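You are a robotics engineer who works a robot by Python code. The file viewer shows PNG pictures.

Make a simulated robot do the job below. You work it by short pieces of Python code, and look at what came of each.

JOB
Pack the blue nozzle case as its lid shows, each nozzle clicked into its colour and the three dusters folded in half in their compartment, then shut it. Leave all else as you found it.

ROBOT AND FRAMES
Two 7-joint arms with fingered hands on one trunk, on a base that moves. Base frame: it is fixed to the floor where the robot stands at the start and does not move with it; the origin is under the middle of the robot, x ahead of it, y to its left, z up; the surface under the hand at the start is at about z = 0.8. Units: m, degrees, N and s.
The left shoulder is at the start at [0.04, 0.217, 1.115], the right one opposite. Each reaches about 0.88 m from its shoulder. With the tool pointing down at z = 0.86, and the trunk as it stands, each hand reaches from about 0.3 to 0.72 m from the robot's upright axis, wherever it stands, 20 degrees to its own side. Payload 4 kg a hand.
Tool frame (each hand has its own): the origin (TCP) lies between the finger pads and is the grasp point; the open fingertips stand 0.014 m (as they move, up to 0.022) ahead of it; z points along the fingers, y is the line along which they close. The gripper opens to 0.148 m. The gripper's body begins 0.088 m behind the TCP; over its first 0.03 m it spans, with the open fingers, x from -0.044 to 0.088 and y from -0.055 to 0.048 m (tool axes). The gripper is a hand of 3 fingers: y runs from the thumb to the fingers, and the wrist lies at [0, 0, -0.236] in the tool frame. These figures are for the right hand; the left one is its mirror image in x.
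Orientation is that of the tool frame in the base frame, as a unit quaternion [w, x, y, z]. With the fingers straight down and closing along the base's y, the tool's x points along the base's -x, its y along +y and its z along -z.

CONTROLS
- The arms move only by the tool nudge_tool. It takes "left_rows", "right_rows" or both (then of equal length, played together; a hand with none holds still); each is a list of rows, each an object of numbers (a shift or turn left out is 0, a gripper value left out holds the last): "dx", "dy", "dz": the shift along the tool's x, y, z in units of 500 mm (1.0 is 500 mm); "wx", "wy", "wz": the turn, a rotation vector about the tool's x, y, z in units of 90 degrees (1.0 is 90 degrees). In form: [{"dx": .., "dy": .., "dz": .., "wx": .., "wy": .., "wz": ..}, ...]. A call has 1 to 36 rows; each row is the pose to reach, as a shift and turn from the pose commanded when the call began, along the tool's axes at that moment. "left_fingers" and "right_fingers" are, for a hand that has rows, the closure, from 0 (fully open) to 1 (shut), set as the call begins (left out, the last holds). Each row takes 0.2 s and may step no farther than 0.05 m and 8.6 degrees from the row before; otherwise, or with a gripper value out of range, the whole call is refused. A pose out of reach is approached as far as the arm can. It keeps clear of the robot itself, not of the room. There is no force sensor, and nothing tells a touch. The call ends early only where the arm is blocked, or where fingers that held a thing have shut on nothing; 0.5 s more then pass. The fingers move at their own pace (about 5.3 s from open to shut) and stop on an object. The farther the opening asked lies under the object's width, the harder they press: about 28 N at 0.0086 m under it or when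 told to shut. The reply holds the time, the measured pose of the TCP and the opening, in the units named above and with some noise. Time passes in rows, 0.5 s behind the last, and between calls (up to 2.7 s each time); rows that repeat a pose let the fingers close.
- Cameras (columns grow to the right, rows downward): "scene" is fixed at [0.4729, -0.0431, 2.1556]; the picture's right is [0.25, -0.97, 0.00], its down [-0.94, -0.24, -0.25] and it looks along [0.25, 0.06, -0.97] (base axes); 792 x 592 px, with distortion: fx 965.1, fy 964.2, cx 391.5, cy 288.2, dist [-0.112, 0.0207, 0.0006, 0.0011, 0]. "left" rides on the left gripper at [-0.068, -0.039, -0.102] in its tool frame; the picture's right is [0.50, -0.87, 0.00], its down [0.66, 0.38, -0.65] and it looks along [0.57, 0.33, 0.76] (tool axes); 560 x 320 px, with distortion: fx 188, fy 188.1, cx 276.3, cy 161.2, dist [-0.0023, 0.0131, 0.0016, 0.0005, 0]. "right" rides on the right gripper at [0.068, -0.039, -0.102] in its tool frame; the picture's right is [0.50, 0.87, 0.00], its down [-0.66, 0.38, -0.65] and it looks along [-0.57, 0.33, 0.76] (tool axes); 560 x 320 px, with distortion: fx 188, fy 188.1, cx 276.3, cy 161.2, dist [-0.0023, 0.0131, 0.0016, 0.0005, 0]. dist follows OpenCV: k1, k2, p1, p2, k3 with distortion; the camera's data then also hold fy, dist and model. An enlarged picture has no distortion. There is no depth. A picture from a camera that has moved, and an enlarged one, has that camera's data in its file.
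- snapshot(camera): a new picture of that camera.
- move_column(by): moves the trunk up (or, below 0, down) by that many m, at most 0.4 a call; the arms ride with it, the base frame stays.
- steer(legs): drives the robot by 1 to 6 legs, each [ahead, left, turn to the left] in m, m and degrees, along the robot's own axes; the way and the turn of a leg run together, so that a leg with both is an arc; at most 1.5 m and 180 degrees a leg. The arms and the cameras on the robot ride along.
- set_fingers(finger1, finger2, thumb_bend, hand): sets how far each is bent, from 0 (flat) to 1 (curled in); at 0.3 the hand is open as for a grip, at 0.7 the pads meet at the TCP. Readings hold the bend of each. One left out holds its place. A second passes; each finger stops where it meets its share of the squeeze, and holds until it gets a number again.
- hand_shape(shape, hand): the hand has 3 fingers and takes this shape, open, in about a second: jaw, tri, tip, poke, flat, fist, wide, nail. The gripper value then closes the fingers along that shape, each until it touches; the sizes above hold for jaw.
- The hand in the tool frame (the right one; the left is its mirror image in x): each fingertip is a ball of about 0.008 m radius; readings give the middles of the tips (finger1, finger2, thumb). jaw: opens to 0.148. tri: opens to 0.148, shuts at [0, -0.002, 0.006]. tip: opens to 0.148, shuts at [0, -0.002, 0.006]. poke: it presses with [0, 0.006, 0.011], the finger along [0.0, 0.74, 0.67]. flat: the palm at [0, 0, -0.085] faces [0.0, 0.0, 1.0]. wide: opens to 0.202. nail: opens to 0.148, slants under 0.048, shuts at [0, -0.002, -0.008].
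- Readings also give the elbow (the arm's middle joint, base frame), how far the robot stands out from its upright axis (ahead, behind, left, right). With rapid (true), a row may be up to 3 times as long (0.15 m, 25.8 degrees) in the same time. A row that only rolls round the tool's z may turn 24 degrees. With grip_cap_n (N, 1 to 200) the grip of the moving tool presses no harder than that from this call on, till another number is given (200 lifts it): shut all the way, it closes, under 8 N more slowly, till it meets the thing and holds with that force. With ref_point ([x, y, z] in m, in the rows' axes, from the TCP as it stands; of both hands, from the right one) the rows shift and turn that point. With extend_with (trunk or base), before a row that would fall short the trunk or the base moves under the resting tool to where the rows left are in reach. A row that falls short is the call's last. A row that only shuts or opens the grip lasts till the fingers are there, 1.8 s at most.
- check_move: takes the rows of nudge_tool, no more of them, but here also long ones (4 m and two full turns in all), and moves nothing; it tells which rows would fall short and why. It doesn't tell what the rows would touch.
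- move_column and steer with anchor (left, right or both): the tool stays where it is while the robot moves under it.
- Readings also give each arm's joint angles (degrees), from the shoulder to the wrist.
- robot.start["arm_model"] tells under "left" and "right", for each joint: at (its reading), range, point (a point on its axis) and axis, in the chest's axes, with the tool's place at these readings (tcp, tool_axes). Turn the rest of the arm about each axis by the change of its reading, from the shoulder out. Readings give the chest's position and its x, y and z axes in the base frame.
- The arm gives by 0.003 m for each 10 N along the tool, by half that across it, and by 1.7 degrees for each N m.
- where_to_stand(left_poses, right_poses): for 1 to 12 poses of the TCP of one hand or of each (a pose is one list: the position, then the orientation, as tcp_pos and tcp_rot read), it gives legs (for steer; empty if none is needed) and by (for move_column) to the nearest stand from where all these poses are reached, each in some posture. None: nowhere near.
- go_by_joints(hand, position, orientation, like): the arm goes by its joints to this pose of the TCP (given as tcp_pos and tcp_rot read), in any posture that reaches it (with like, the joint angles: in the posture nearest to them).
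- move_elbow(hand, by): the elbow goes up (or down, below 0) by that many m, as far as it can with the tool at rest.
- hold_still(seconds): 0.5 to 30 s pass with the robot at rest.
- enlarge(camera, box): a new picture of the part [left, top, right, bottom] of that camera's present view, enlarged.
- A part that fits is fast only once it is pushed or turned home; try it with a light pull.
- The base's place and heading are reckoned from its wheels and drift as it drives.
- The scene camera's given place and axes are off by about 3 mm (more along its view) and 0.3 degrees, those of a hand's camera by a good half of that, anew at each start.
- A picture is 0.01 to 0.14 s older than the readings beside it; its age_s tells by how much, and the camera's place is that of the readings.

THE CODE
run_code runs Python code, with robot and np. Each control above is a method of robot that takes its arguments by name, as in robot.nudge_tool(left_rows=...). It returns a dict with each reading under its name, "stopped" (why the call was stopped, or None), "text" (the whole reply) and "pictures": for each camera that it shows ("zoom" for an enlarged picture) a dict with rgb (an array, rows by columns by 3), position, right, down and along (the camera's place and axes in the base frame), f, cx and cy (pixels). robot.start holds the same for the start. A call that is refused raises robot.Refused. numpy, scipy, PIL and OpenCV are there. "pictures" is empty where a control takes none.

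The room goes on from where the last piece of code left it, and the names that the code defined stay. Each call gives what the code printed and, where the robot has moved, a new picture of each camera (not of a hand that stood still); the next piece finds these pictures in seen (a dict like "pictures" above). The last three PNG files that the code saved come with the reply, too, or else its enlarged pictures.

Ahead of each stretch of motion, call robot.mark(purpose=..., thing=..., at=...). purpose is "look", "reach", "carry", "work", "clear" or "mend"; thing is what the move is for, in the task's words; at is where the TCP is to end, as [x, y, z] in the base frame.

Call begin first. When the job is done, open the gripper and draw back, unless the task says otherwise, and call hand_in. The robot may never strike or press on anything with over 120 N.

Request:
begin()

```text
The code runs in /workdir/runs/start0.
time_s: 0.0
left_tcp_pos: [0.4143, 0.1807, 1.1025]
left_tcp_rot: [0.0, 0.002, 1.0, -0.001]
left_opening: 0.1478
left_shape: jaw
left_bend: [0.3, 0.3, 0.3]
left_fingertips: [[-0.0708, 0.0404, 0.0056], [0.0708, 0.0411, 0.0062], [-0.0002, -0.0821, 0.0054]]
left_joint angles: [118.9, 39.7, -86.4, 107.8, -108.5, 129.8, -64.9]
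left_elbow: [0.302, 0.427, 1.262]
right_tcp_pos: [0.4203, -0.1667, 1.0937]
right_tcp_rot: [-0.001, 0.0, 1.0, 0.0]
right_opening: 0.1478
right_shape: jaw
right_bend: [0.3, 0.3, 0.3]
right_fingertips: [[0.0712, 0.0406, 0.0058], [-0.0713, 0.041, 0.0065], [-0.0002, -0.0815, 0.0064]]
right_joint angles: [111.8, 37.1, -78.3, 107.2, -117.1, 137.3, 113.8]
right_elbow: [0.325, -0.413, 1.236]
trunk travel left (down, up): [-0.286, 0.22]
robot x, y, heading: [-0.0004, 0.0048, -0.0]
stands out: [0.51, 0.28, 0.49, 0.48]
chest position: [0.0048, 0.0001, 1.1146]
chest axes: [[1.0, 0.0, -0.0043], [0.0, 1.0, -0.0001], [0.0043, 0.0001, 1.0]]
at 0 s; pictures: scene, right, left
```

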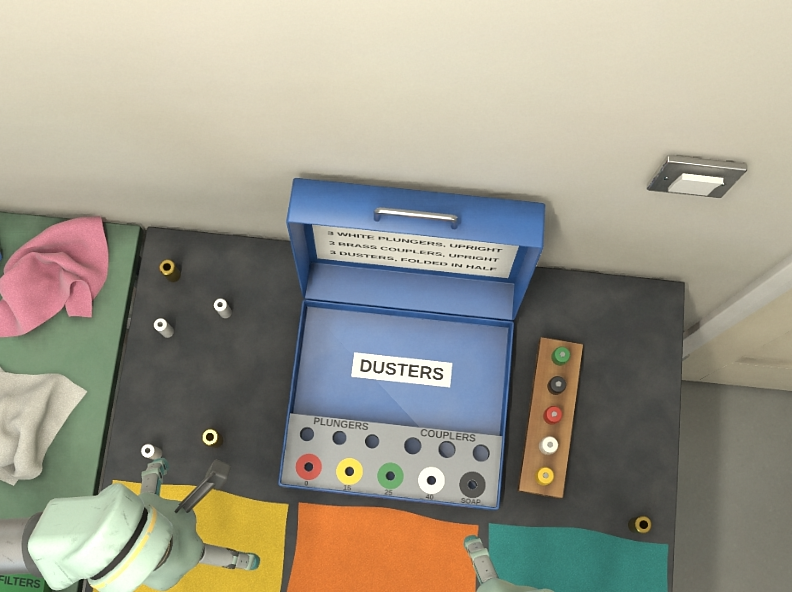

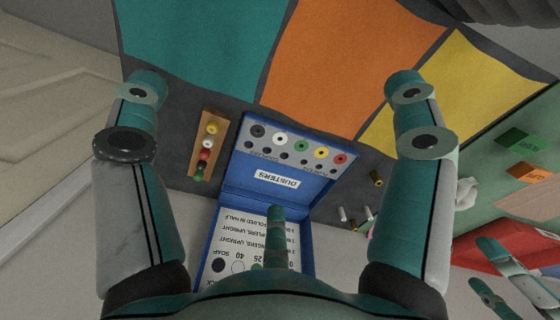

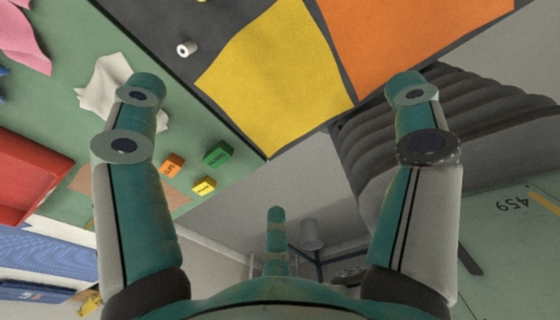

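```python
import json
print(robot.start.keys())
for k,v in robot.start['pictures'].items():
    print(k,{a:(b if a!='rgb' else b.shape) for a,b in v.items()})
print(robot.start['arm_model'])
r=robot.enlarge(camera='scene',box=[270,160,570,380])
r=robot.enlarge(camera='scene',box=[270,380,600,540])
r=robot.enlarge(camera='right',box=[190,190,330,320])
```

```text
dict_keys(['stopped', 'text', 'time_s', 'left_tcp_pos', 'left_tcp_rot', 'left_opening', 'left_shape', 'left_bend', 'left_fingertips', 'left_joint angles', 'left_elbow', 'right_tcp_pos', 'right_tcp_rot', 'right_opening', 'right_shape', 'right_bend', 'right_fingertips', 'right_joint angles', 'right_elbow', 'trunk travel left (down, up)', 'robot x, y, heading', 'stands out', 'chest position', 'chest axes', 'pictures', 'arm_model'])
scene {'position': array([ 0.4729, -0.0431,  2.1556]), 'right': array([ 0.2466, -0.9691,  0.    ]), 'down': array([-0.9376, -0.2386, -0.2531]), 'along': array([ 0.2453,  0.0624, -0.9674]), 'f': 965.1, 'cx': 391.5, 'cy': 288.2, 'fy': 964.2, 'dist': array([-0.112 ,  0.0207,  0.0006,  0.0011,  0.    ]), 'model': 'radial', 'age_s': 0.041, 'rgb': (592, 792, 3)}
right {'position': array([ 0.3529, -0.2061,  1.1962]), 'right': array([-4.984e-01,  8.670e-01,  7.000e-04]), 'down': array([0.6569, 0.377 , 0.6529]), 'along': array([ 0.5657,  0.3259, -0.7575]), 'f': 188.0, 'cx': 276.3, 'cy': 161.2, 'fy': 188.1, 'dist': array([-0.0023,  0.0131,  0.0016,  0.0005,  0.    ]), 'model': 'radial', 'age_s': 0.029, 'rgb': (320, 560, 3)}
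left {'position': array([0.4818, 0.142 , 1.2045]), 'right': array([-0.504 , -0.8636,  0.0009]), 'down': array([-0.6538,  0.3823,  0.653 ]), 'along': array([-0.5644,  0.3285, -0.7574]), 'f': 188.0, 'cx': 276.3, 'cy': 161.2, 'fy': 188.1, 'dist': array([-0.0023,  0.0131,  0.0016,  0.0005,  0.    ]), 'model': 'radial', 'age_s': 0.034, 'rgb': (320, 560, 3)}
{'left': {'at': [118.95, 39.72, -86.44, 107.75, -108.51, 129.78, -64.93], 'range': [[-66.0, 170.0], [-23.0, 147.0], [-147.0, 147.0], [2.0, 144.0], [-164.0, 164.0], [-164.0, 164.0], [-172.0, 172.0]], 'point': [[0.0352, 0.1463, 0.001], [0.0352, 0.2165, 0.001], [0.1088, 0.2865, 0.0421], [0.2963, 0.4268, 0.149], [0.3467, 0.3557, 0.1839], [0.4027, 0.1808, 0.228], [0.4032, 0.1808, 0.173]], 'axis': [[0.0, -1.0, -0.0001], [-0.4878, -0.0001, 0.873], [-0.6715, -0.639, -0.3752], [0.5215, -0.0477, -0.8519], [-0.2968, 0.926, -0.2335], [0.3651, 0.7838, 0.5023], [-0.0087, 0.0013, 1.0]], 'slides': [False, False, False, False, False, False, False], 'tcp': [0.4048, 0.1805, -0.0077], 'tool_axes': [[-1.0, 0.0034, -0.0087], [0.0034, 1.0, -0.0013], [0.0087, -0.0013, -1.0]]}, 'right': {'at': [111.84, 37.07, -78.35, 107.15, -117.08, 137.3, 113.84], 'range': [[-66.0, 170.0], [-23.0, 147.0], [-147.0, 147.0], [2.0, 144.0], [-164.0, 164.0], [-164.0, 164.0], [-172.0, 172.0]], 'point': [[0.0352, -0.1465, 0.001], [0.0352, -0.2166, 0.001], [0.1162, -0.2827, 0.0338], [0.3194, -0.4133, 0.1228], [0.3654, -0.3415, 0.162], [0.4093, -0.1669, 0.2191], [0.4096, -0.1669, 0.1641]], 'axis': [[0.0, -1.0, -0.0001], [0.376, 0.0001, -0.9266], [0.7394, -0.6028, 0.3], [-0.4811, -0.1612, 0.8617], [0.232, 0.9245, 0.3025], [-0.3462, 0.7923, -0.5024], [0.0066, 0.0001, -1.0]], 'slides': [False, False, False, False, False, False, False], 'tcp': [0.4108, -0.1669, -0.0166], 'tool_axes':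 [[-1.0, 0.0007, -0.0066], [0.0007, 1.0, 0.0001], [0.0066, 0.0001, -1.0]]}}
at 0 s; pictures: 002_zoom.png, 003_zoom.png, 004_zoom.png
```

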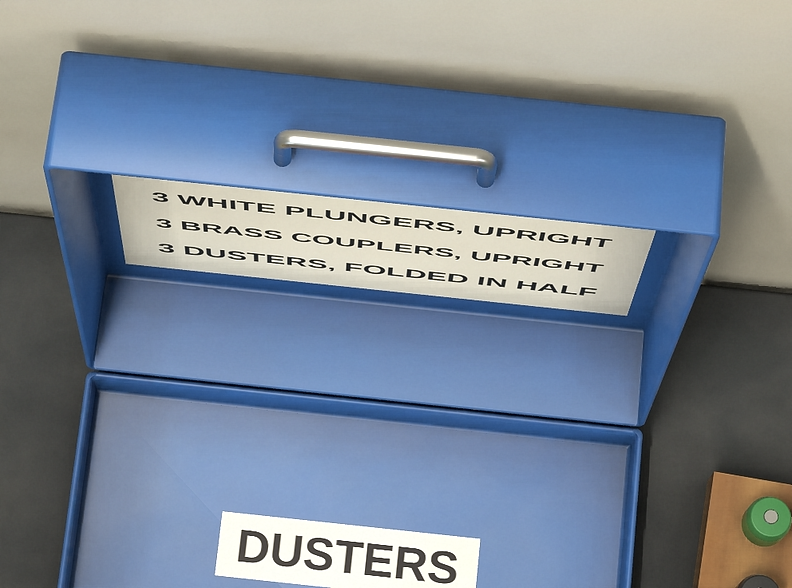

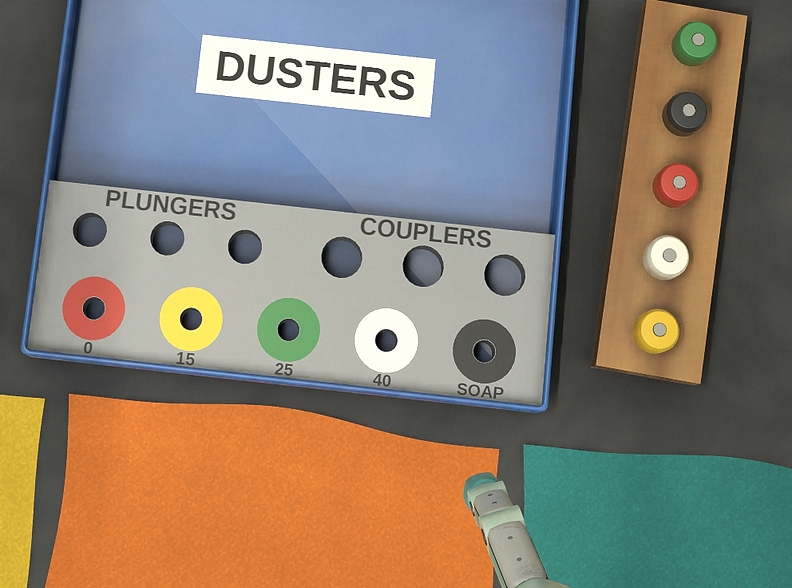

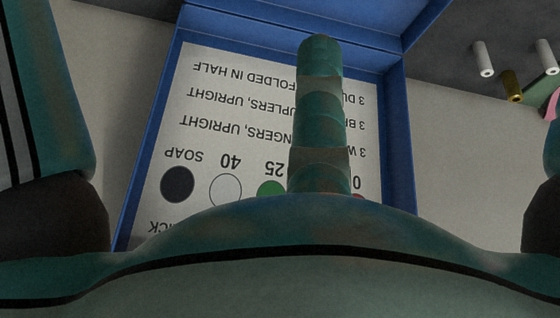

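```python
r=robot.enlarge(camera='scene',box=[110,230,290,365])
r=robot.enlarge(camera='scene',box=[110,400,290,535])
r=robot.enlarge(camera='scene',box=[500,320,700,560])
```

```text
at 0 s; pictures: 005_zoom.png, 006_zoom.png, 007_zoom.png
```

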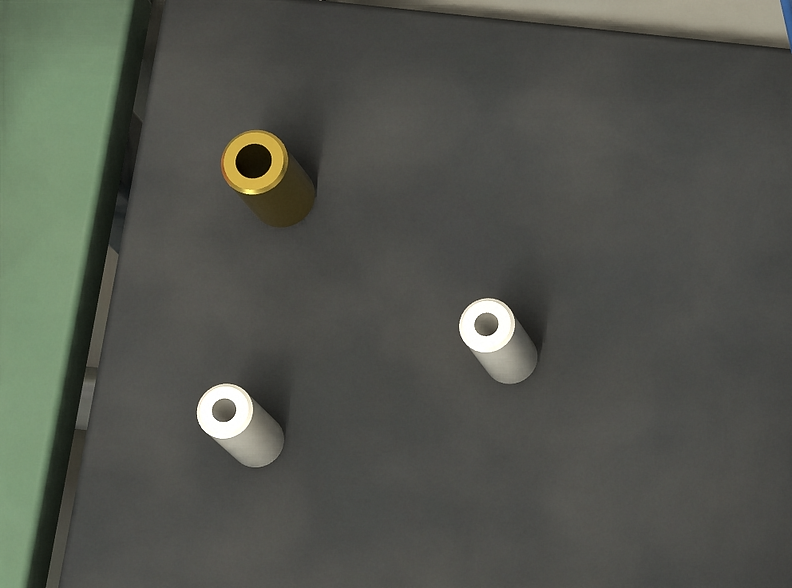

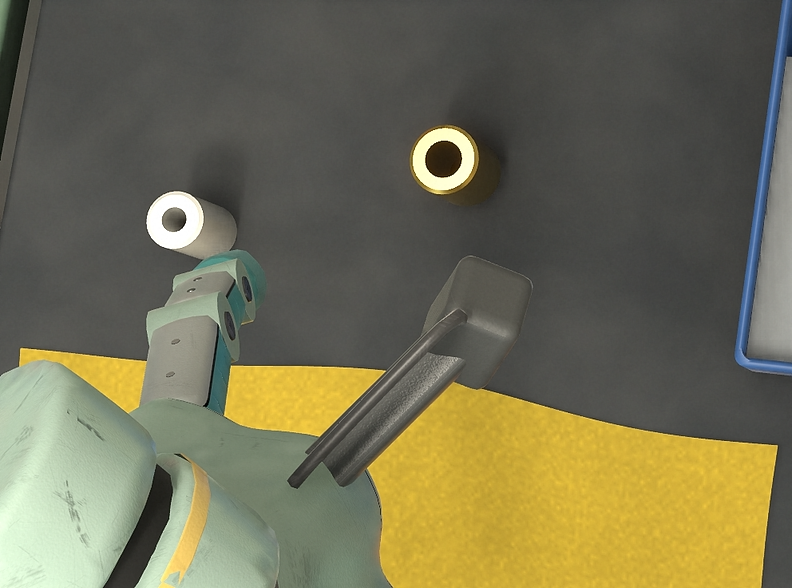

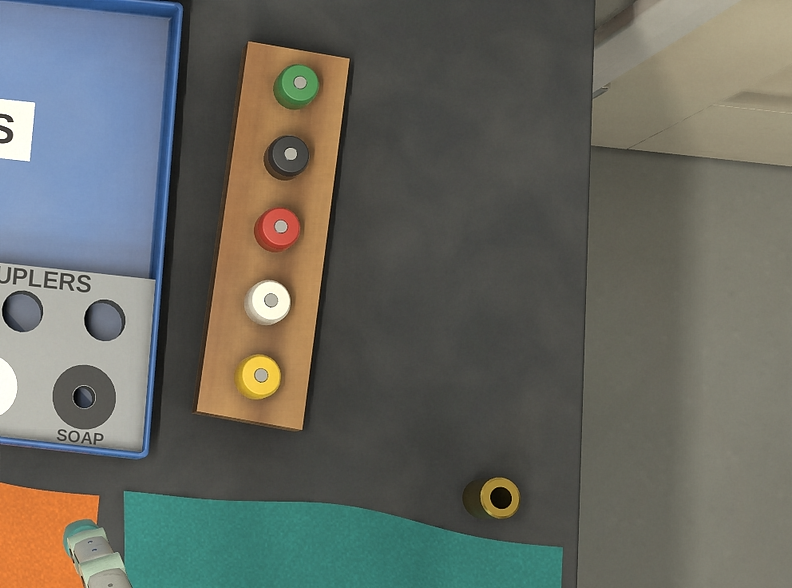

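```python
r=robot.enlarge(camera='right',box=[175,100,275,190])
r=robot.enlarge(camera='right',box=[310,150,410,250])
r=robot.enlarge(camera='right',box=[220,95,370,215])
```

```text
at 0 s; pictures: 008_zoom.png, 009_zoom.png, 010_zoom.png
```

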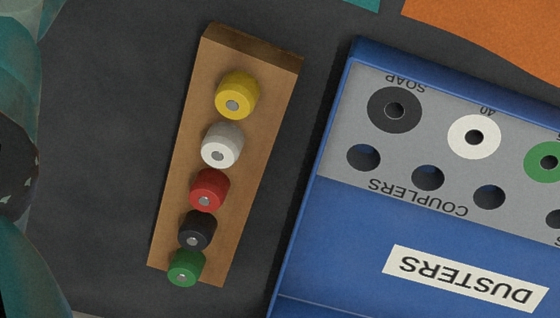

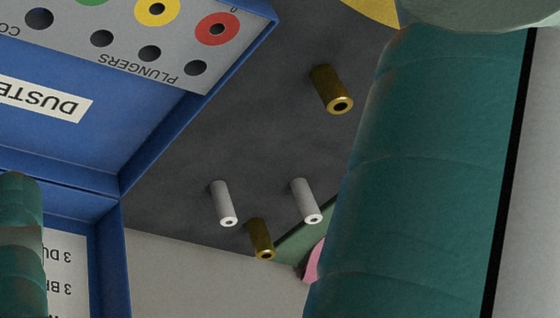

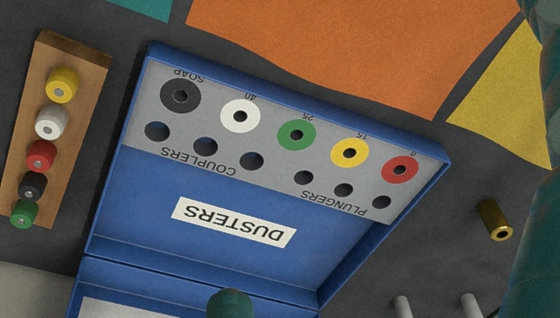

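```python
import cv2, numpy as np
from PIL import Image
from scipy.spatial.transform import Rotation as Rot
np.set_printoptions(precision=4,suppress=True,linewidth=160)
def Kd(p):
    K=np.array([[p['f'],0,p['cx']],[0,p.get('fy',p['f']),p['cy']],[0,0,1.]])
    d=np.array(p.get('dist',np.zeros(5)),float) if p.get('dist',None) is not None else np.zeros(5)
    return K,d
def Rc(p): 
    R=np.array([p['right'],p['down'],p['along']],float).T
    u,s,vt=np.linalg.svd(R); return u@vt
def ray(p,uv):
    K,d=Kd(p)
    n=cv2.undistortPointsIter(np.array([[uv]],float),K,d,None,None,(3,50,1e-9))[0,0]
    v=Rc(p)@np.array([n[0],n[1],1.]); return np.array(p['position'],float),v/np.linalg.norm(v)
def onz(p,uv,z):
    o,v=ray(p,uv); return o+v*(z-o[2])/v[2]
def proj(p,X):
    K,d=Kd(p); X=np.atleast_2d(np.array(X,float))
    Xc=(X-p['position'])@Rc(p)
    uv,_=cv2.projectPoints(Xc,np.zeros(3),np.zeros(3),K,d)
    uv=uv[:,0]
    return uv if len(uv)>1 else uv[0]
def tri(*obs):
    A=np.zeros((3,3));b=np.zeros(3);rs=[]
    for p,uv in obs:
        o,v=ray(p,uv);M=np.eye(3)-np.outer(v,v);A+=M;b+=M@o;rs.append((o,M))
    X=np.linalg.solve(A,b)
    return X,[round(float(np.linalg.norm(M@(X-o))),4) for o,M in rs]
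def zoom(cam,box):
    return robot.enlarge(camera=cam,box=[int(b) for b in box])['pictures']['zoom']
def save(a,name): Image.fromarray(np.ascontiguousarray(a).astype(np.uint8)).save(name)
S0=robot.start['pictures']
zs_case=zoom('scene',[270,380,600,540])
zr_case=zoom('right',[220,95,370,215])
print({a:(b if a!='rgb' else b.shape) for a,b in zs_case.items()})
print({a:(b if a!='rgb' else b.shape) for a,b in zr_case.items()})
pairs={'red':((93.5,308),(399.5,169.5)),'yel':((191,319),(349,153)),'grn':((288.5,329.5),(296.5,135)),'wht':((386,340),(240,116)),'blk':((484,350.5),(180.5,96)),
'p1':((90,229.5),(381.5,202)),'p2':((167,238),(343.5,190)),'p3':((245,246.5),(303.5,177.5)),'c1':((341.5,257),(251.5,161)),'c2':((423,266),(205.5,146.5)),'c3':((504.5,275),(157,131.5)),
'n_yel':((659,330),(59.5,90)),'n_wht':((669,255.5),(48.5,127)),'n_red':((679.5,182.5),(38.5,160)),'n_blk':((689,110),(29.5,191)),'n_grn':((698,39.5),(21,219.5))}
for k,(a,b) in pairs.items(): print(k,*tri((zs_case,a),(zr_case,b)))
```

```text
{'position': array([ 0.4729, -0.0431,  2.1556]), 'right': array([ 0.2466, -0.9691,  0.    ]), 'down': array([-0.9376, -0.2386, -0.2531]), 'along': array([ 0.2453,  0.0624, -0.9674]), 'f': 2290.8, 'cx': 291.3, 'cy': -118.2, 'age_s': 0.041, 'rgb': (588, 792, 3)}
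{'position': array([ 0.3529, -0.2061,  1.1962]), 'right': array([-0.4984,  0.867 ,  0.0007]), 'down': array([0.6569, 0.377 , 0.6529]), 'along': array([ 0.5657,  0.3259, -0.7575]), 'f': 498.6, 'cx': 230.6, 'cy': 175.8, 'age_s': 0.029, 'rgb': (318, 560, 3)}
red [0.5385 0.0894 0.829 ] [0.001, 0.001]
yel [0.5462 0.0337 0.8303] [0.001, 0.001]
grn [ 0.5536 -0.0213  0.8309] [0.0004, 0.0004]
wht [ 0.5614 -0.0762  0.8311] [0.0002, 0.0002]
blk [ 0.5691 -0.131   0.8316] [0.0004, 0.0004]
p1 [0.5807 0.1034 0.8288] [0.0007, 0.0007]
p2 [0.5868 0.0591 0.8291] [0.0006, 0.0006]
p3 [0.593  0.0145 0.8296] [0.0004, 0.0004]
c1 [ 0.6006 -0.0404  0.8298] [0.0001, 0.0001]
c2 [ 0.607  -0.0867  0.8302] [0.0002, 0.0002]
c3 [ 0.6134 -0.1328  0.8308] [0.0004, 0.0004]
n_yel [ 0.6032 -0.2218  0.8474] [0.0011, 0.0011]
n_wht [ 0.6456 -0.2191  0.8448] [0.0012, 0.0012]
n_red [ 0.6879 -0.2165  0.8427] [0.0013, 0.0013]
n_blk [ 0.7302 -0.2132  0.8427] [0.0013, 0.0013]
n_grn [ 0.7717 -0.2099  0.8442] [0.0011, 0.0011]
at 0 s; pictures: 011_zoom.png, 012_zoom.png
```

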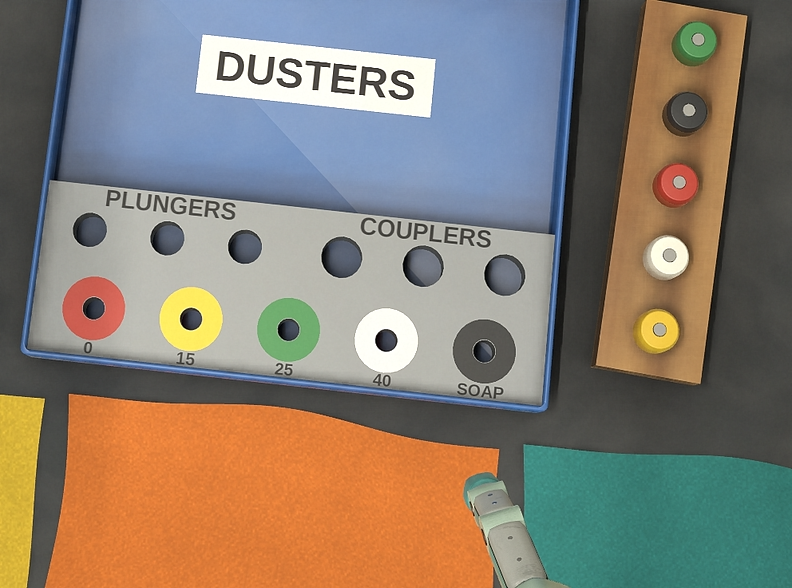

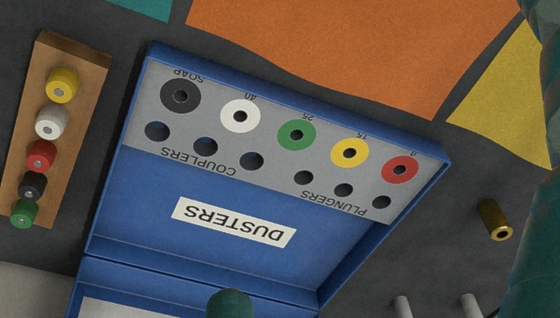

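```python
def ortho(p,z,xr=(0.2,1.0),yr=(-0.5,0.5),s=1000,grid=0.05):
    xs=np.arange(xr[1],xr[0],-1/s); ys=np.arange(yr[1],yr[0],-1/s)
    X,Y=np.meshgrid(xs,ys,indexing='ij')
    P=np.stack([X,Y,np.full_like(X,z)],-1).reshape(-1,3)
    Xc=(P-p['position'])@Rc(p)
    K,d=Kd(p)
    x=Xc[:,0]/Xc[:,2];y=Xc[:,1]/Xc[:,2];r2=x*x+y*y
    f=1+d[0]*r2+d[1]*r2**2+d[4]*r2**3
    xd=x*f+2*d[2]*x*y+d[3]*(r2+2*x*x); yd=y*f+d[2]*(r2+2*y*y)+2*d[3]*x*y
    u=K[0,0]*xd+K[0,2];v=K[1,1]*yd+K[1,2]
    u[Xc[:,2]<0.01]=-100
    im=cv2.remap(p['rgb'],u.reshape(X.shape).astype(np.float32),v.reshape(X.shape).astype(np.float32),cv2.INTER_CUBIC)
    if grid:
        ov=im.copy()
        for gx in np.arange(np.ceil(xr[0]/grid)*grid,xr[1],grid):
            r=int(round((xr[1]-gx)*s));cv2.line(ov,(0,r),(im.shape[1],r),(255,255,255),1);cv2.putText(im,'%.2f'%gx,(2,r-2),0,0.4,(255,0,255),1);cv2.putText(ov,'%.2f'%gx,(2,r-2),0,0.4,(255,0,255),1)
        for gy in np.arange(np.ceil(yr[0]/grid)*grid,yr[1],grid):
            c=int(round((yr[1]-gy)*s));cv2.line(ov,(c,0),(c,im.shape[0]),(255,255,255),1);cv2.putText(im,'%.2f'%gy,(c+2,12),0,0.4,(255,0,255),1);cv2.putText(ov,'%.2f'%gy,(c+2,12),0,0.4,(255,0,255),1)
        im=cv2.addWeighted(im,0.75,ov,0.25,0)
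    return im
for k in ['scene','right','left']:
    save(ortho(S0[k],0.8,xr=(0.15,1.0),yr=(-0.55,0.55)),f'o_{k}.png')
```

```text
at 0 s; pictures: o_scene.png, o_right.png, o_left.png
```

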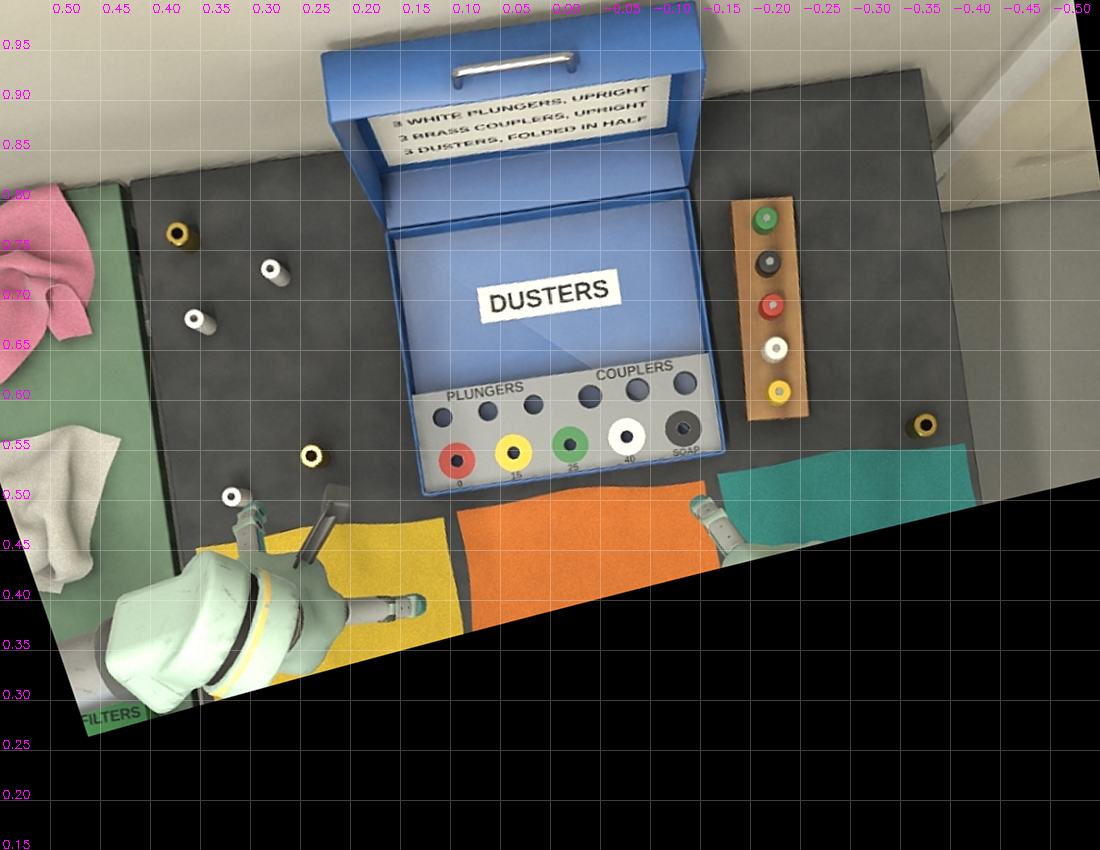

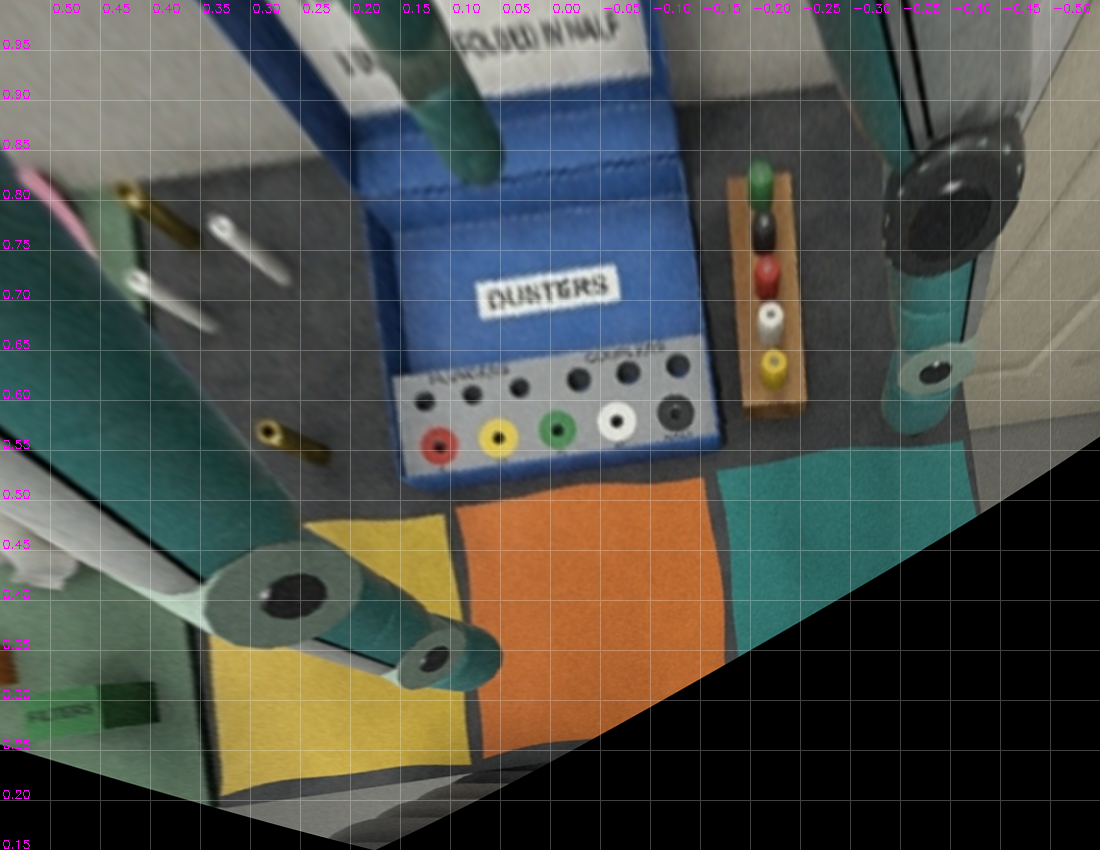

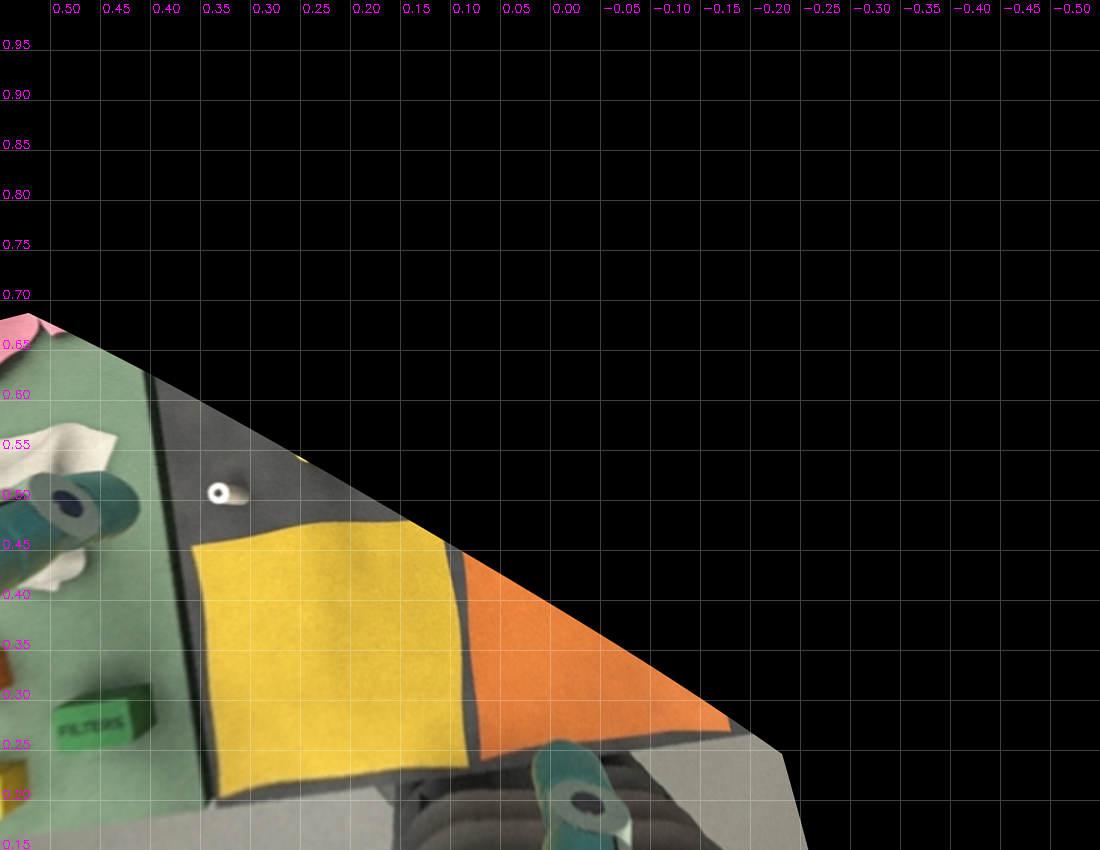

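```python
z1=zoom('left',[280,40,560,200])
z2=zoom('right',[380,0,560,103])
print(robot.where_to_stand(left_poses=[[0.757,0.36,0.845,0,0,1,0]]))
print(robot.where_to_stand(right_poses=[[0.772,-0.21,0.845,0,0,1,0]]))
```

```text
{'stopped': None, 'text': 'legs: [[0.0, 0.075, 0.0], [0.0, 0.0, -60.0]]\nby: -0.1', 'legs': [[0.0, 0.075, 0.0], [0.0, 0.0, -60.0]], 'by': -0.1, 'pictures': {}}
{'stopped': None, 'text': 'legs: [[0.075, -0.075, 0.0], [0.0, 0.0, 90.0]]\nby: -0.1', 'legs': [[0.075, -0.075, 0.0], [0.0, 0.0, 90.0]], 'by': -0.1, 'pictures': {}}
at 0 s; pictures: scene, 013_zoom.png, 014_zoom.png
```

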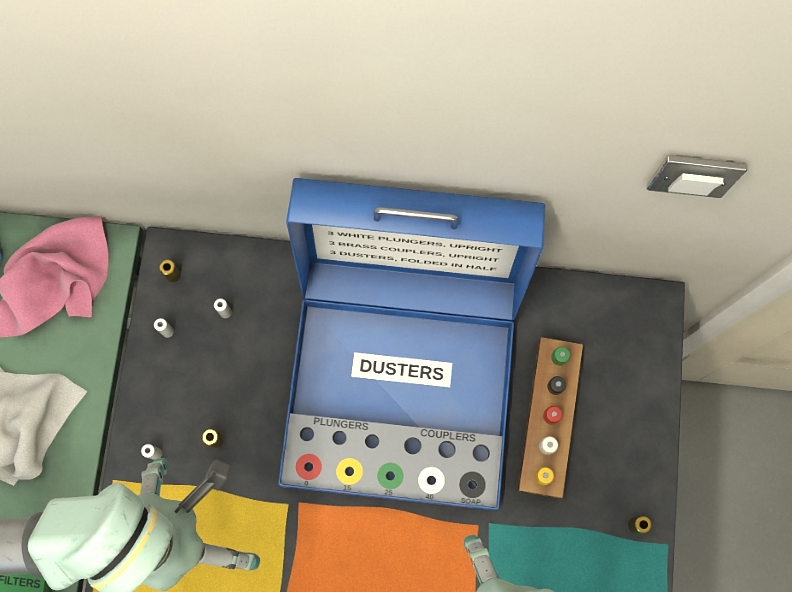

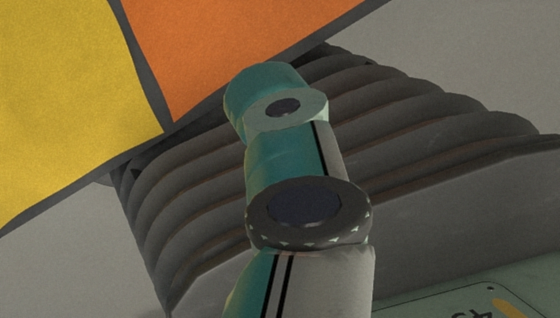

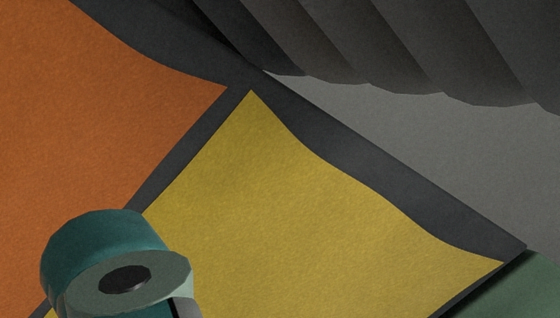

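```python
def tang(p,uv):
    o,v=ray(p,uv); h=v[:2]/np.linalg.norm(v[:2]); n=np.array([-h[1],h[0]])
    t=-(o[:2]@h); z=o[2]+v[2]*t/np.linalg.norm(v[:2])
    return 'az %.1f  dist from axis %.3f  closest pt'%(np.degrees(np.arctan2(h[1],h[0])),o[:2]@n), o[:2]+h*t, round(z,3)
for uv in [(112,175),(135,235),(165,310),(325,42),(400,72),(470,100),(535,128)]: print(uv,tang(z1,uv))
for uv in [(290,76),(350,84),(490,106),(555,114)]: print(uv,tang(z2,uv))
print(onz(z1,(0,238),0.8),onz(z1,(390,0),0.8),onz(z2,(527,246),0.8),onz(z2,(262,70),0.8))
s=robot.snapshot(camera='left')['pictures']['left']
save(cv2.resize(s['rgb'],None,fx=2.2,fy=2.2,interpolation=cv2.INTER_CUBIC),'a.png')
```

```text
(112, 175) ('az 177.9  dist from axis -0.160  closest pt', array([0.006 , 0.1599]), np.float64(0.498))
(135, 235) ('az 177.6  dist from axis -0.162  closest pt', array([0.0068, 0.1619]), np.float64(0.701))
(165, 310) ('az 177.6  dist from axis -0.162  closest pt', array([0.0068, 0.162 ]), np.float64(0.867))
(325, 42) ('az -136.7  dist from axis 0.227  closest pt', array([ 0.1561, -0.1654]), np.float64(0.644))
(400, 72) ('az -136.7  dist from axis 0.227  closest pt', array([ 0.1553, -0.1651]), np.float64(0.773))
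(470, 100) ('az -136.8  dist from axis 0.226  closest pt', array([ 0.1549, -0.1649]), np.float64(0.855))
(535, 128) ('az -137.0  dist from axis 0.225  closest pt', array([ 0.1533, -0.1644]), np.float64(0.913))
(290, 76) ('az 113.7  dist from axis -0.240  closest pt', array([0.2198, 0.0966]), np.float64(0.796))
(350, 84) ('az 113.8  dist from axis -0.240  closest pt', array([0.2196, 0.0967]), np.float64(0.836))
(490, 106) ('az 113.6  dist from axis -0.241  closest pt', array([0.2204, 0.0965]), np.float64(0.907))
(555, 114) ('az 113.7  dist from axis -0.240  closest pt', array([0.2199, 0.0966]), np.float64(0.931))
[0.1918 0.3251 0.8   ] [ 0.2563 -0.1326  0.8   ] [0.1923 0.3298 0.8   ] [0.2276 0.0768 0.8   ]
at 0 s; pictures: a.png
```

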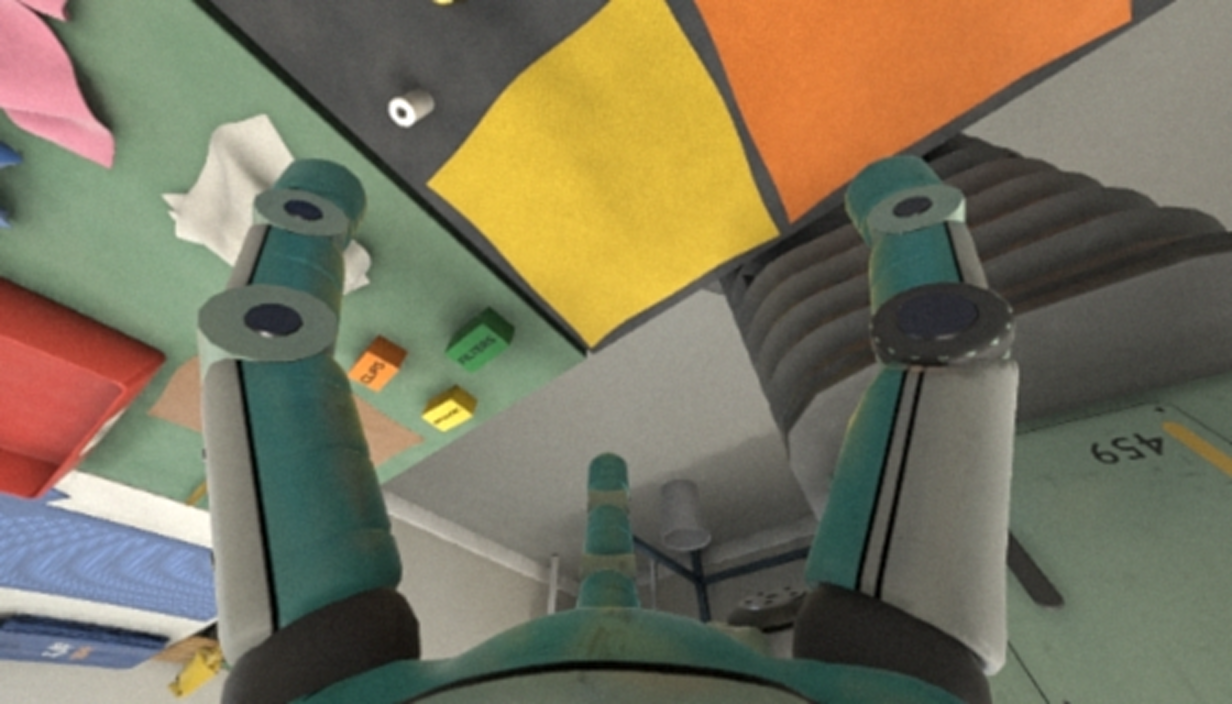

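```python
AM=robot.start['arm_model']
def q2R(q): return Rot.from_quat([q[1],q[2],q[3],q[0]]).as_matrix()
def R2q(R):
    x,y,z,w=Rot.from_matrix(R).as_quat(); return [float(w),float(x),float(y),float(z)]
def Rz(d): return Rot.from_euler('z',d,degrees=True).as_matrix()
DOWN=np.diag([-1.,1,-1])
def fk(h,q,pts=False):
    m=AM[h]; R=np.eye(3); t=np.zeros(3); P=[]
    for i in range(7):
        a=np.array(m['axis'][i]);a=a/np.linalg.norm(a);p=np.array(m['point'][i])
        P.append(R@p+t)
        Ri=Rot.from_rotvec(a*np.radians(q[i]-m['at'][i])).as_matrix()
        t=t+R@(p-Ri@p); R=R@Ri
    T=np.array(m['tool_axes']).T
    out=(R@np.array(m['tcp'])+t,R@T)
    return out+(P,) if pts else out
from scipy.optimize import least_squares
def ik(h,pos,R,base,q0=None,cz=1.1146,w=0.0003):
    B=Rz(base[2]); c=np.array([base[0],base[1],0])+B@np.array([0.005,-0.0047,cz])
    p=B.T@(np.array(pos)-c); Rt=B.T@R
    lo,hi=np.array(AM[h]['range']).T
    q0=np.array(AM[h]['at'] if q0 is None else q0,float)
    def f(q):
        a,b=fk(h,q); return np.r_[(a-p),0.2*Rot.from_matrix(Rt.T@b).as_rotvec(),w*np.radians(q-q0)]
    s=least_squares(f,np.clip(q0,lo+3.1,hi-3.1),bounds=(lo+3,hi-3))
    a,b,P=fk(h,s.x,True)
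    return s.x,np.linalg.norm(s.fun[:6]),B@P[3]+c
baseB=(-0.012,-0.0975,45)
T={'ny':(0.603,-0.222,0.845),'ng':(0.772,-0.21,0.845),'ng_up':(0.772,-0.21,0.9),'sred':(0.5385,0.0894,0.85),'sblk':(0.569,-0.131,0.85),'cR':(0.573,-0.37,0.85),'c1':(0.6,-0.04,0.86)}
for yaw in [-86,34,154]:
    q=None
    for k,p in T.items():
        q,e,el=ik('right',p,Rz(yaw)@DOWN,baseB,q)
        print(yaw,k,q.round(0),round(e,4),el.round(3))
```

```text
-86 ny [   8.   68.   10.  102. -161.  145.  169.] 0.0254 [ 0.448 -0.434  0.992]
-86 ng [  60.   61.  -38.   55. -161.  126.  160.] 0.0 [ 0.519 -0.32   1.04 ]
-86 ng_up [  70.   63.  -47.   55. -161.  133.  157.] 0.0 [ 0.524 -0.323  1.074]
-86 sred [  76.   30.  -63.   56. -161.  152.  169.] 0.0948 [ 0.514 -0.11   1.048]
-86 sblk [  31.   64.  -14.  101. -161.  152.  169.] 0.0578 [ 0.482 -0.376  0.989]
-86 cR [ -41.   63.   59.  109. -161.  143.  161.] 0.0 [ 0.355 -0.521  0.997]
-86 c1 [  61.   53.  -44.   81. -161.  151.  169.] 0.0644 [ 0.524 -0.271  1.022]
34 ny [  91.   89.  -98.  108. -123.  101.   89.] 0.0 [ 0.456 -0.458  1.112]
34 ng [  90.   67.  -98.   55. -116.  100.   58.] 0.0 [ 0.523 -0.333  1.111]
34 ng_up [  98.   67. -101.   55. -121.  109.   54.] 0.0 [ 0.522 -0.335  1.135]
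34 sred [  85.   44.  -87.   95. -129.  108.  117.] 0.0 [ 0.537 -0.19   1.091]
34 sblk [  84.   78.  -88.  114. -126.  104.  104.] 0.0 [ 0.495 -0.4    1.105]
34 cR [  81.  110.  -90.  109. -120.   97.   71.] 0.0 [ 0.357 -0.542  1.129]
34 c1 [  86.   63.  -88.  100. -126.  108.  103.] 0.0 [ 0.529 -0.31   1.103]
154 ny [  92.   89.  -99.  108. -123.  101.  -31.] 0.0 [ 0.456 -0.458  1.112]
154 ng [  90.   67.  -99.   55. -116.  100.  -62.] 0.0 [ 0.523 -0.333  1.112]
154 ng_up [  99.   67. -101.   55. -120.  109.  -66.] 0.0 [ 0.522 -0.335  1.136]
154 sred [  85.   44.  -88.   95. -128.  108.   -3.] 0.0 [ 0.537 -0.19   1.093]
154 sblk [  84.   78.  -89.  114. -126.  104.  -16.] 0.0 [ 0.495 -0.4    1.106]
154 cR [  81.  110.  -91.  109. -120.   97.  -49.] 0.0 [ 0.357 -0.542  1.129]
154 c1 [  86.   63.  -88.  100. -126.  108.  -17.] 0.0 [ 0.529 -0.31   1.103]
at 0 s; pictures: none, as the robot has not moved
```

```python
from scipy.ndimage import map_coordinates, gaussian_filter, gaussian_filter1d
def rays(p,uv):
    K,d=Kd(p); uv=np.atleast_2d(np.array(uv,float))
    n=cv2.undistortPointsIter(uv[:,None,:],K,d,None,None,(3,50,1e-9))[:,0]
    v=np.c_[n,np.ones(len(n))]@Rc(p).T
    return v/np.linalg.norm(v,axis=1)[:,None]
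def circfit(p,C,r,band=0.003,angs=None,iters=3,fixr=False,sig=0.8,tol=None):
    """fit a horizontal circle at height C[2]; returns centre, radius, rms, inlier share, edge pixels"""
    im=gaussian_filter(p['rgb'].astype(float),(sig,sig,0)); C=np.array(C,float).copy()
    A=np.radians(np.arange(0,360,4) if angs is None else np.array(angs)); D=np.c_[np.cos(A),np.sin(A),0*A]
    H,W=im.shape[:2]
    for it in range(iters):
        ts=np.linspace(-band,band,61); P=C+D[:,None,:]*(r+ts)[None,:,None]
        uv=proj(p,P.reshape(-1,3)).reshape(len(A),-1,2)
        ok=((uv[...,0]>1)&(uv[...,0]<W-2)&(uv[...,1]>1)&(uv[...,1]<H-2)).all(1)
        col=np.stack([map_coordinates(im[...,c],[uv[...,1],uv[...,0]],order=1,mode='nearest') for c in range(3)],-1)
        g=np.linalg.norm(gaussian_filter1d(col,1.5,axis=1,order=1,mode='nearest'),axis=-1)
        i=np.clip(g.argmax(1),1,59); ar=np.arange(len(A))
        a,b,c=g[ar,i-1],g[ar,i],g[ar,i+1]; off=np.clip(0.5*(a-c)/(a-2*b+c-1e-9),-1,1)
        t=ts[i]+off*(ts[1]-ts[0]); E=(C+D*(r+t)[:,None])[ok]
        if len(E)<8: return None
        tl=tol or max(0.00015,0.5*np.linalg.norm(C-p['position'])/p['f'])
        best=None; rng=np.random.default_rng(0)
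        for _ in range(150):
            s=E[rng.choice(len(E),3,replace=False),:2]
            M=2*(s[1:]-s[0]); 
            if abs(np.linalg.det(M))<1e-7: continue
            c0=np.linalg.solve(M,(s[1:]**2).sum(1)-(s[0]**2).sum()); r0=np.linalg.norm(s[0]-c0)
            if abs(r0-r)>(0.0005 if fixr else band): continue
            n=(abs(np.linalg.norm(E[:,:2]-c0,axis=1)-r0)<1.5*tl).sum()
            if best is None or n>best[0]: best=(n,c0,r0)
        if best is None: return None
        f=lambda x: np.linalg.norm(E[:,:2]-x[:2],axis=1)-(r if fixr else x[2])
        s=least_squares(f,np.r_[best[1],best[2]],loss='cauchy',f_scale=tl,x_scale=1e-3)
        C[:2]=s.x[:2]; 
        if not fixr: r=s.x[2]
        res=f(s.x); inl=abs(res)<2*tl; band=max(band*0.6,5*tl)
    return dict(C=C,r=r,rms=float(np.sqrt((res[inl]**2).mean())),inl=inl.sum()/len(A),px=proj(p,E[inl]),uv=proj(p,C))
def box_at(p,X,hw,hh=None):
    u,v=proj(p,X); H,W=p['rgb'].shape[:2]; hh=hh or hw*H/W
    l=int(np.clip(u-hw,0,W-2*hw)); t=int(np.clip(v-hh,0,H-2*hh)); return [l,t,int(l+2*hw),int(t+2*hh)]
def draw(p,fits,col=(255,0,255)):
    im=p['rgb'].copy()
    for f in fits:
        if f is None: continue
        for q in f['px']: cv2.circle(im,(int(round(q[0])),int(round(q[1]))),0,col,-1)
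        cv2.drawMarker(im,(int(round(f['uv'][0])),int(round(f['uv'][1]))),col,0,7,1)
    return im
G={k:onz(zs_case,v[0],0.83 if not k.startswith('n_') else 0.845) for k,v in pairs.items()}
RAD={'red':.018,'yel':.018,'grn':.018,'wht':.018,'blk':.018,'p1':.0098,'p2':.0098,'p3':.0098,'c1':.0118,'c2':.0118,'c3':.0118}
SC=S0['scene']; sfit={}; ims=[]
for grp in [['red','yel','grn','p1','p2','p3'],['wht','blk','c1','c2','c3']]:
    z=zoom('scene',box_at(SC,np.mean([G[k] for k in grp],0),70))
    fs=[]
    for k in grp:
        f=circfit(z,G[k],RAD[k]); sfit[k]=f; fs.append(f); print(k,f['C'],round(f['r'],5),round(f['rms'],5),round(f['inl'],2))
    ims.append(draw(z,fs))
save(np.hstack(ims),'a.png')
z=zoom('scene',box_at(SC,G['n_red'],100)); 
for k in ['n_yel','n_wht','n_red','n_blk','n_grn']:
    f=circfit(z,G[k],0.0033,band=0.002); sfit[k]=f; print(k,f['C'],round(f['r'],5),round(f['rms'],5),round(f['inl'],2))
save(draw(z,[sfit[k] for k in sfit if k[0]=='n']),'b.png')
z=zoom('scene',box_at(SC,G['n_yel'],35)); save(z['rgb'],'c.png')
```

```text
red [0.5377 0.0898 0.83  ] 0.01788 4e-05 0.99
yel [0.5456 0.0345 0.83  ] 0.01791 5e-05 0.99
grn [ 0.5535 -0.0208  0.83  ] 0.01787 4e-05 0.99
p1 [0.58   0.1039 0.83  ] 0.00975 4e-05 1.0
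p2 [0.5864 0.0594 0.83  ] 0.00975 5e-05 1.0
p3 [0.5927 0.015  0.83  ] 0.00975 5e-05 1.0
wht [ 0.5614 -0.0762  0.83  ] 0.01792 6e-05 0.99
blk [ 0.5692 -0.1315  0.83  ] 0.01788 5e-05 1.0
c1 [ 0.6006 -0.0403  0.83  ] 0.01172 7e-05 1.0
c2 [ 0.6072 -0.0868  0.83  ] 0.01173 6e-05 1.0
c3 [ 0.6138 -0.1332  0.83  ] 0.01172 6e-05 1.0
n_yel [ 0.604  -0.2235  0.845 ] 0.00399 4e-05 0.9
n_wht [ 0.646  -0.2203  0.845 ] 0.00397 6e-05 1.0
n_red [ 0.6881 -0.2172  0.845 ] 0.00347 5e-05 1.0
n_blk [ 0.7301 -0.214   0.845 ] 0.00347 6e-05 1.0
n_grn [ 0.772  -0.2109  0.845 ] 0.00343 7e-05 1.0
at 0 s; pictures: a.png, b.png, c.png
```

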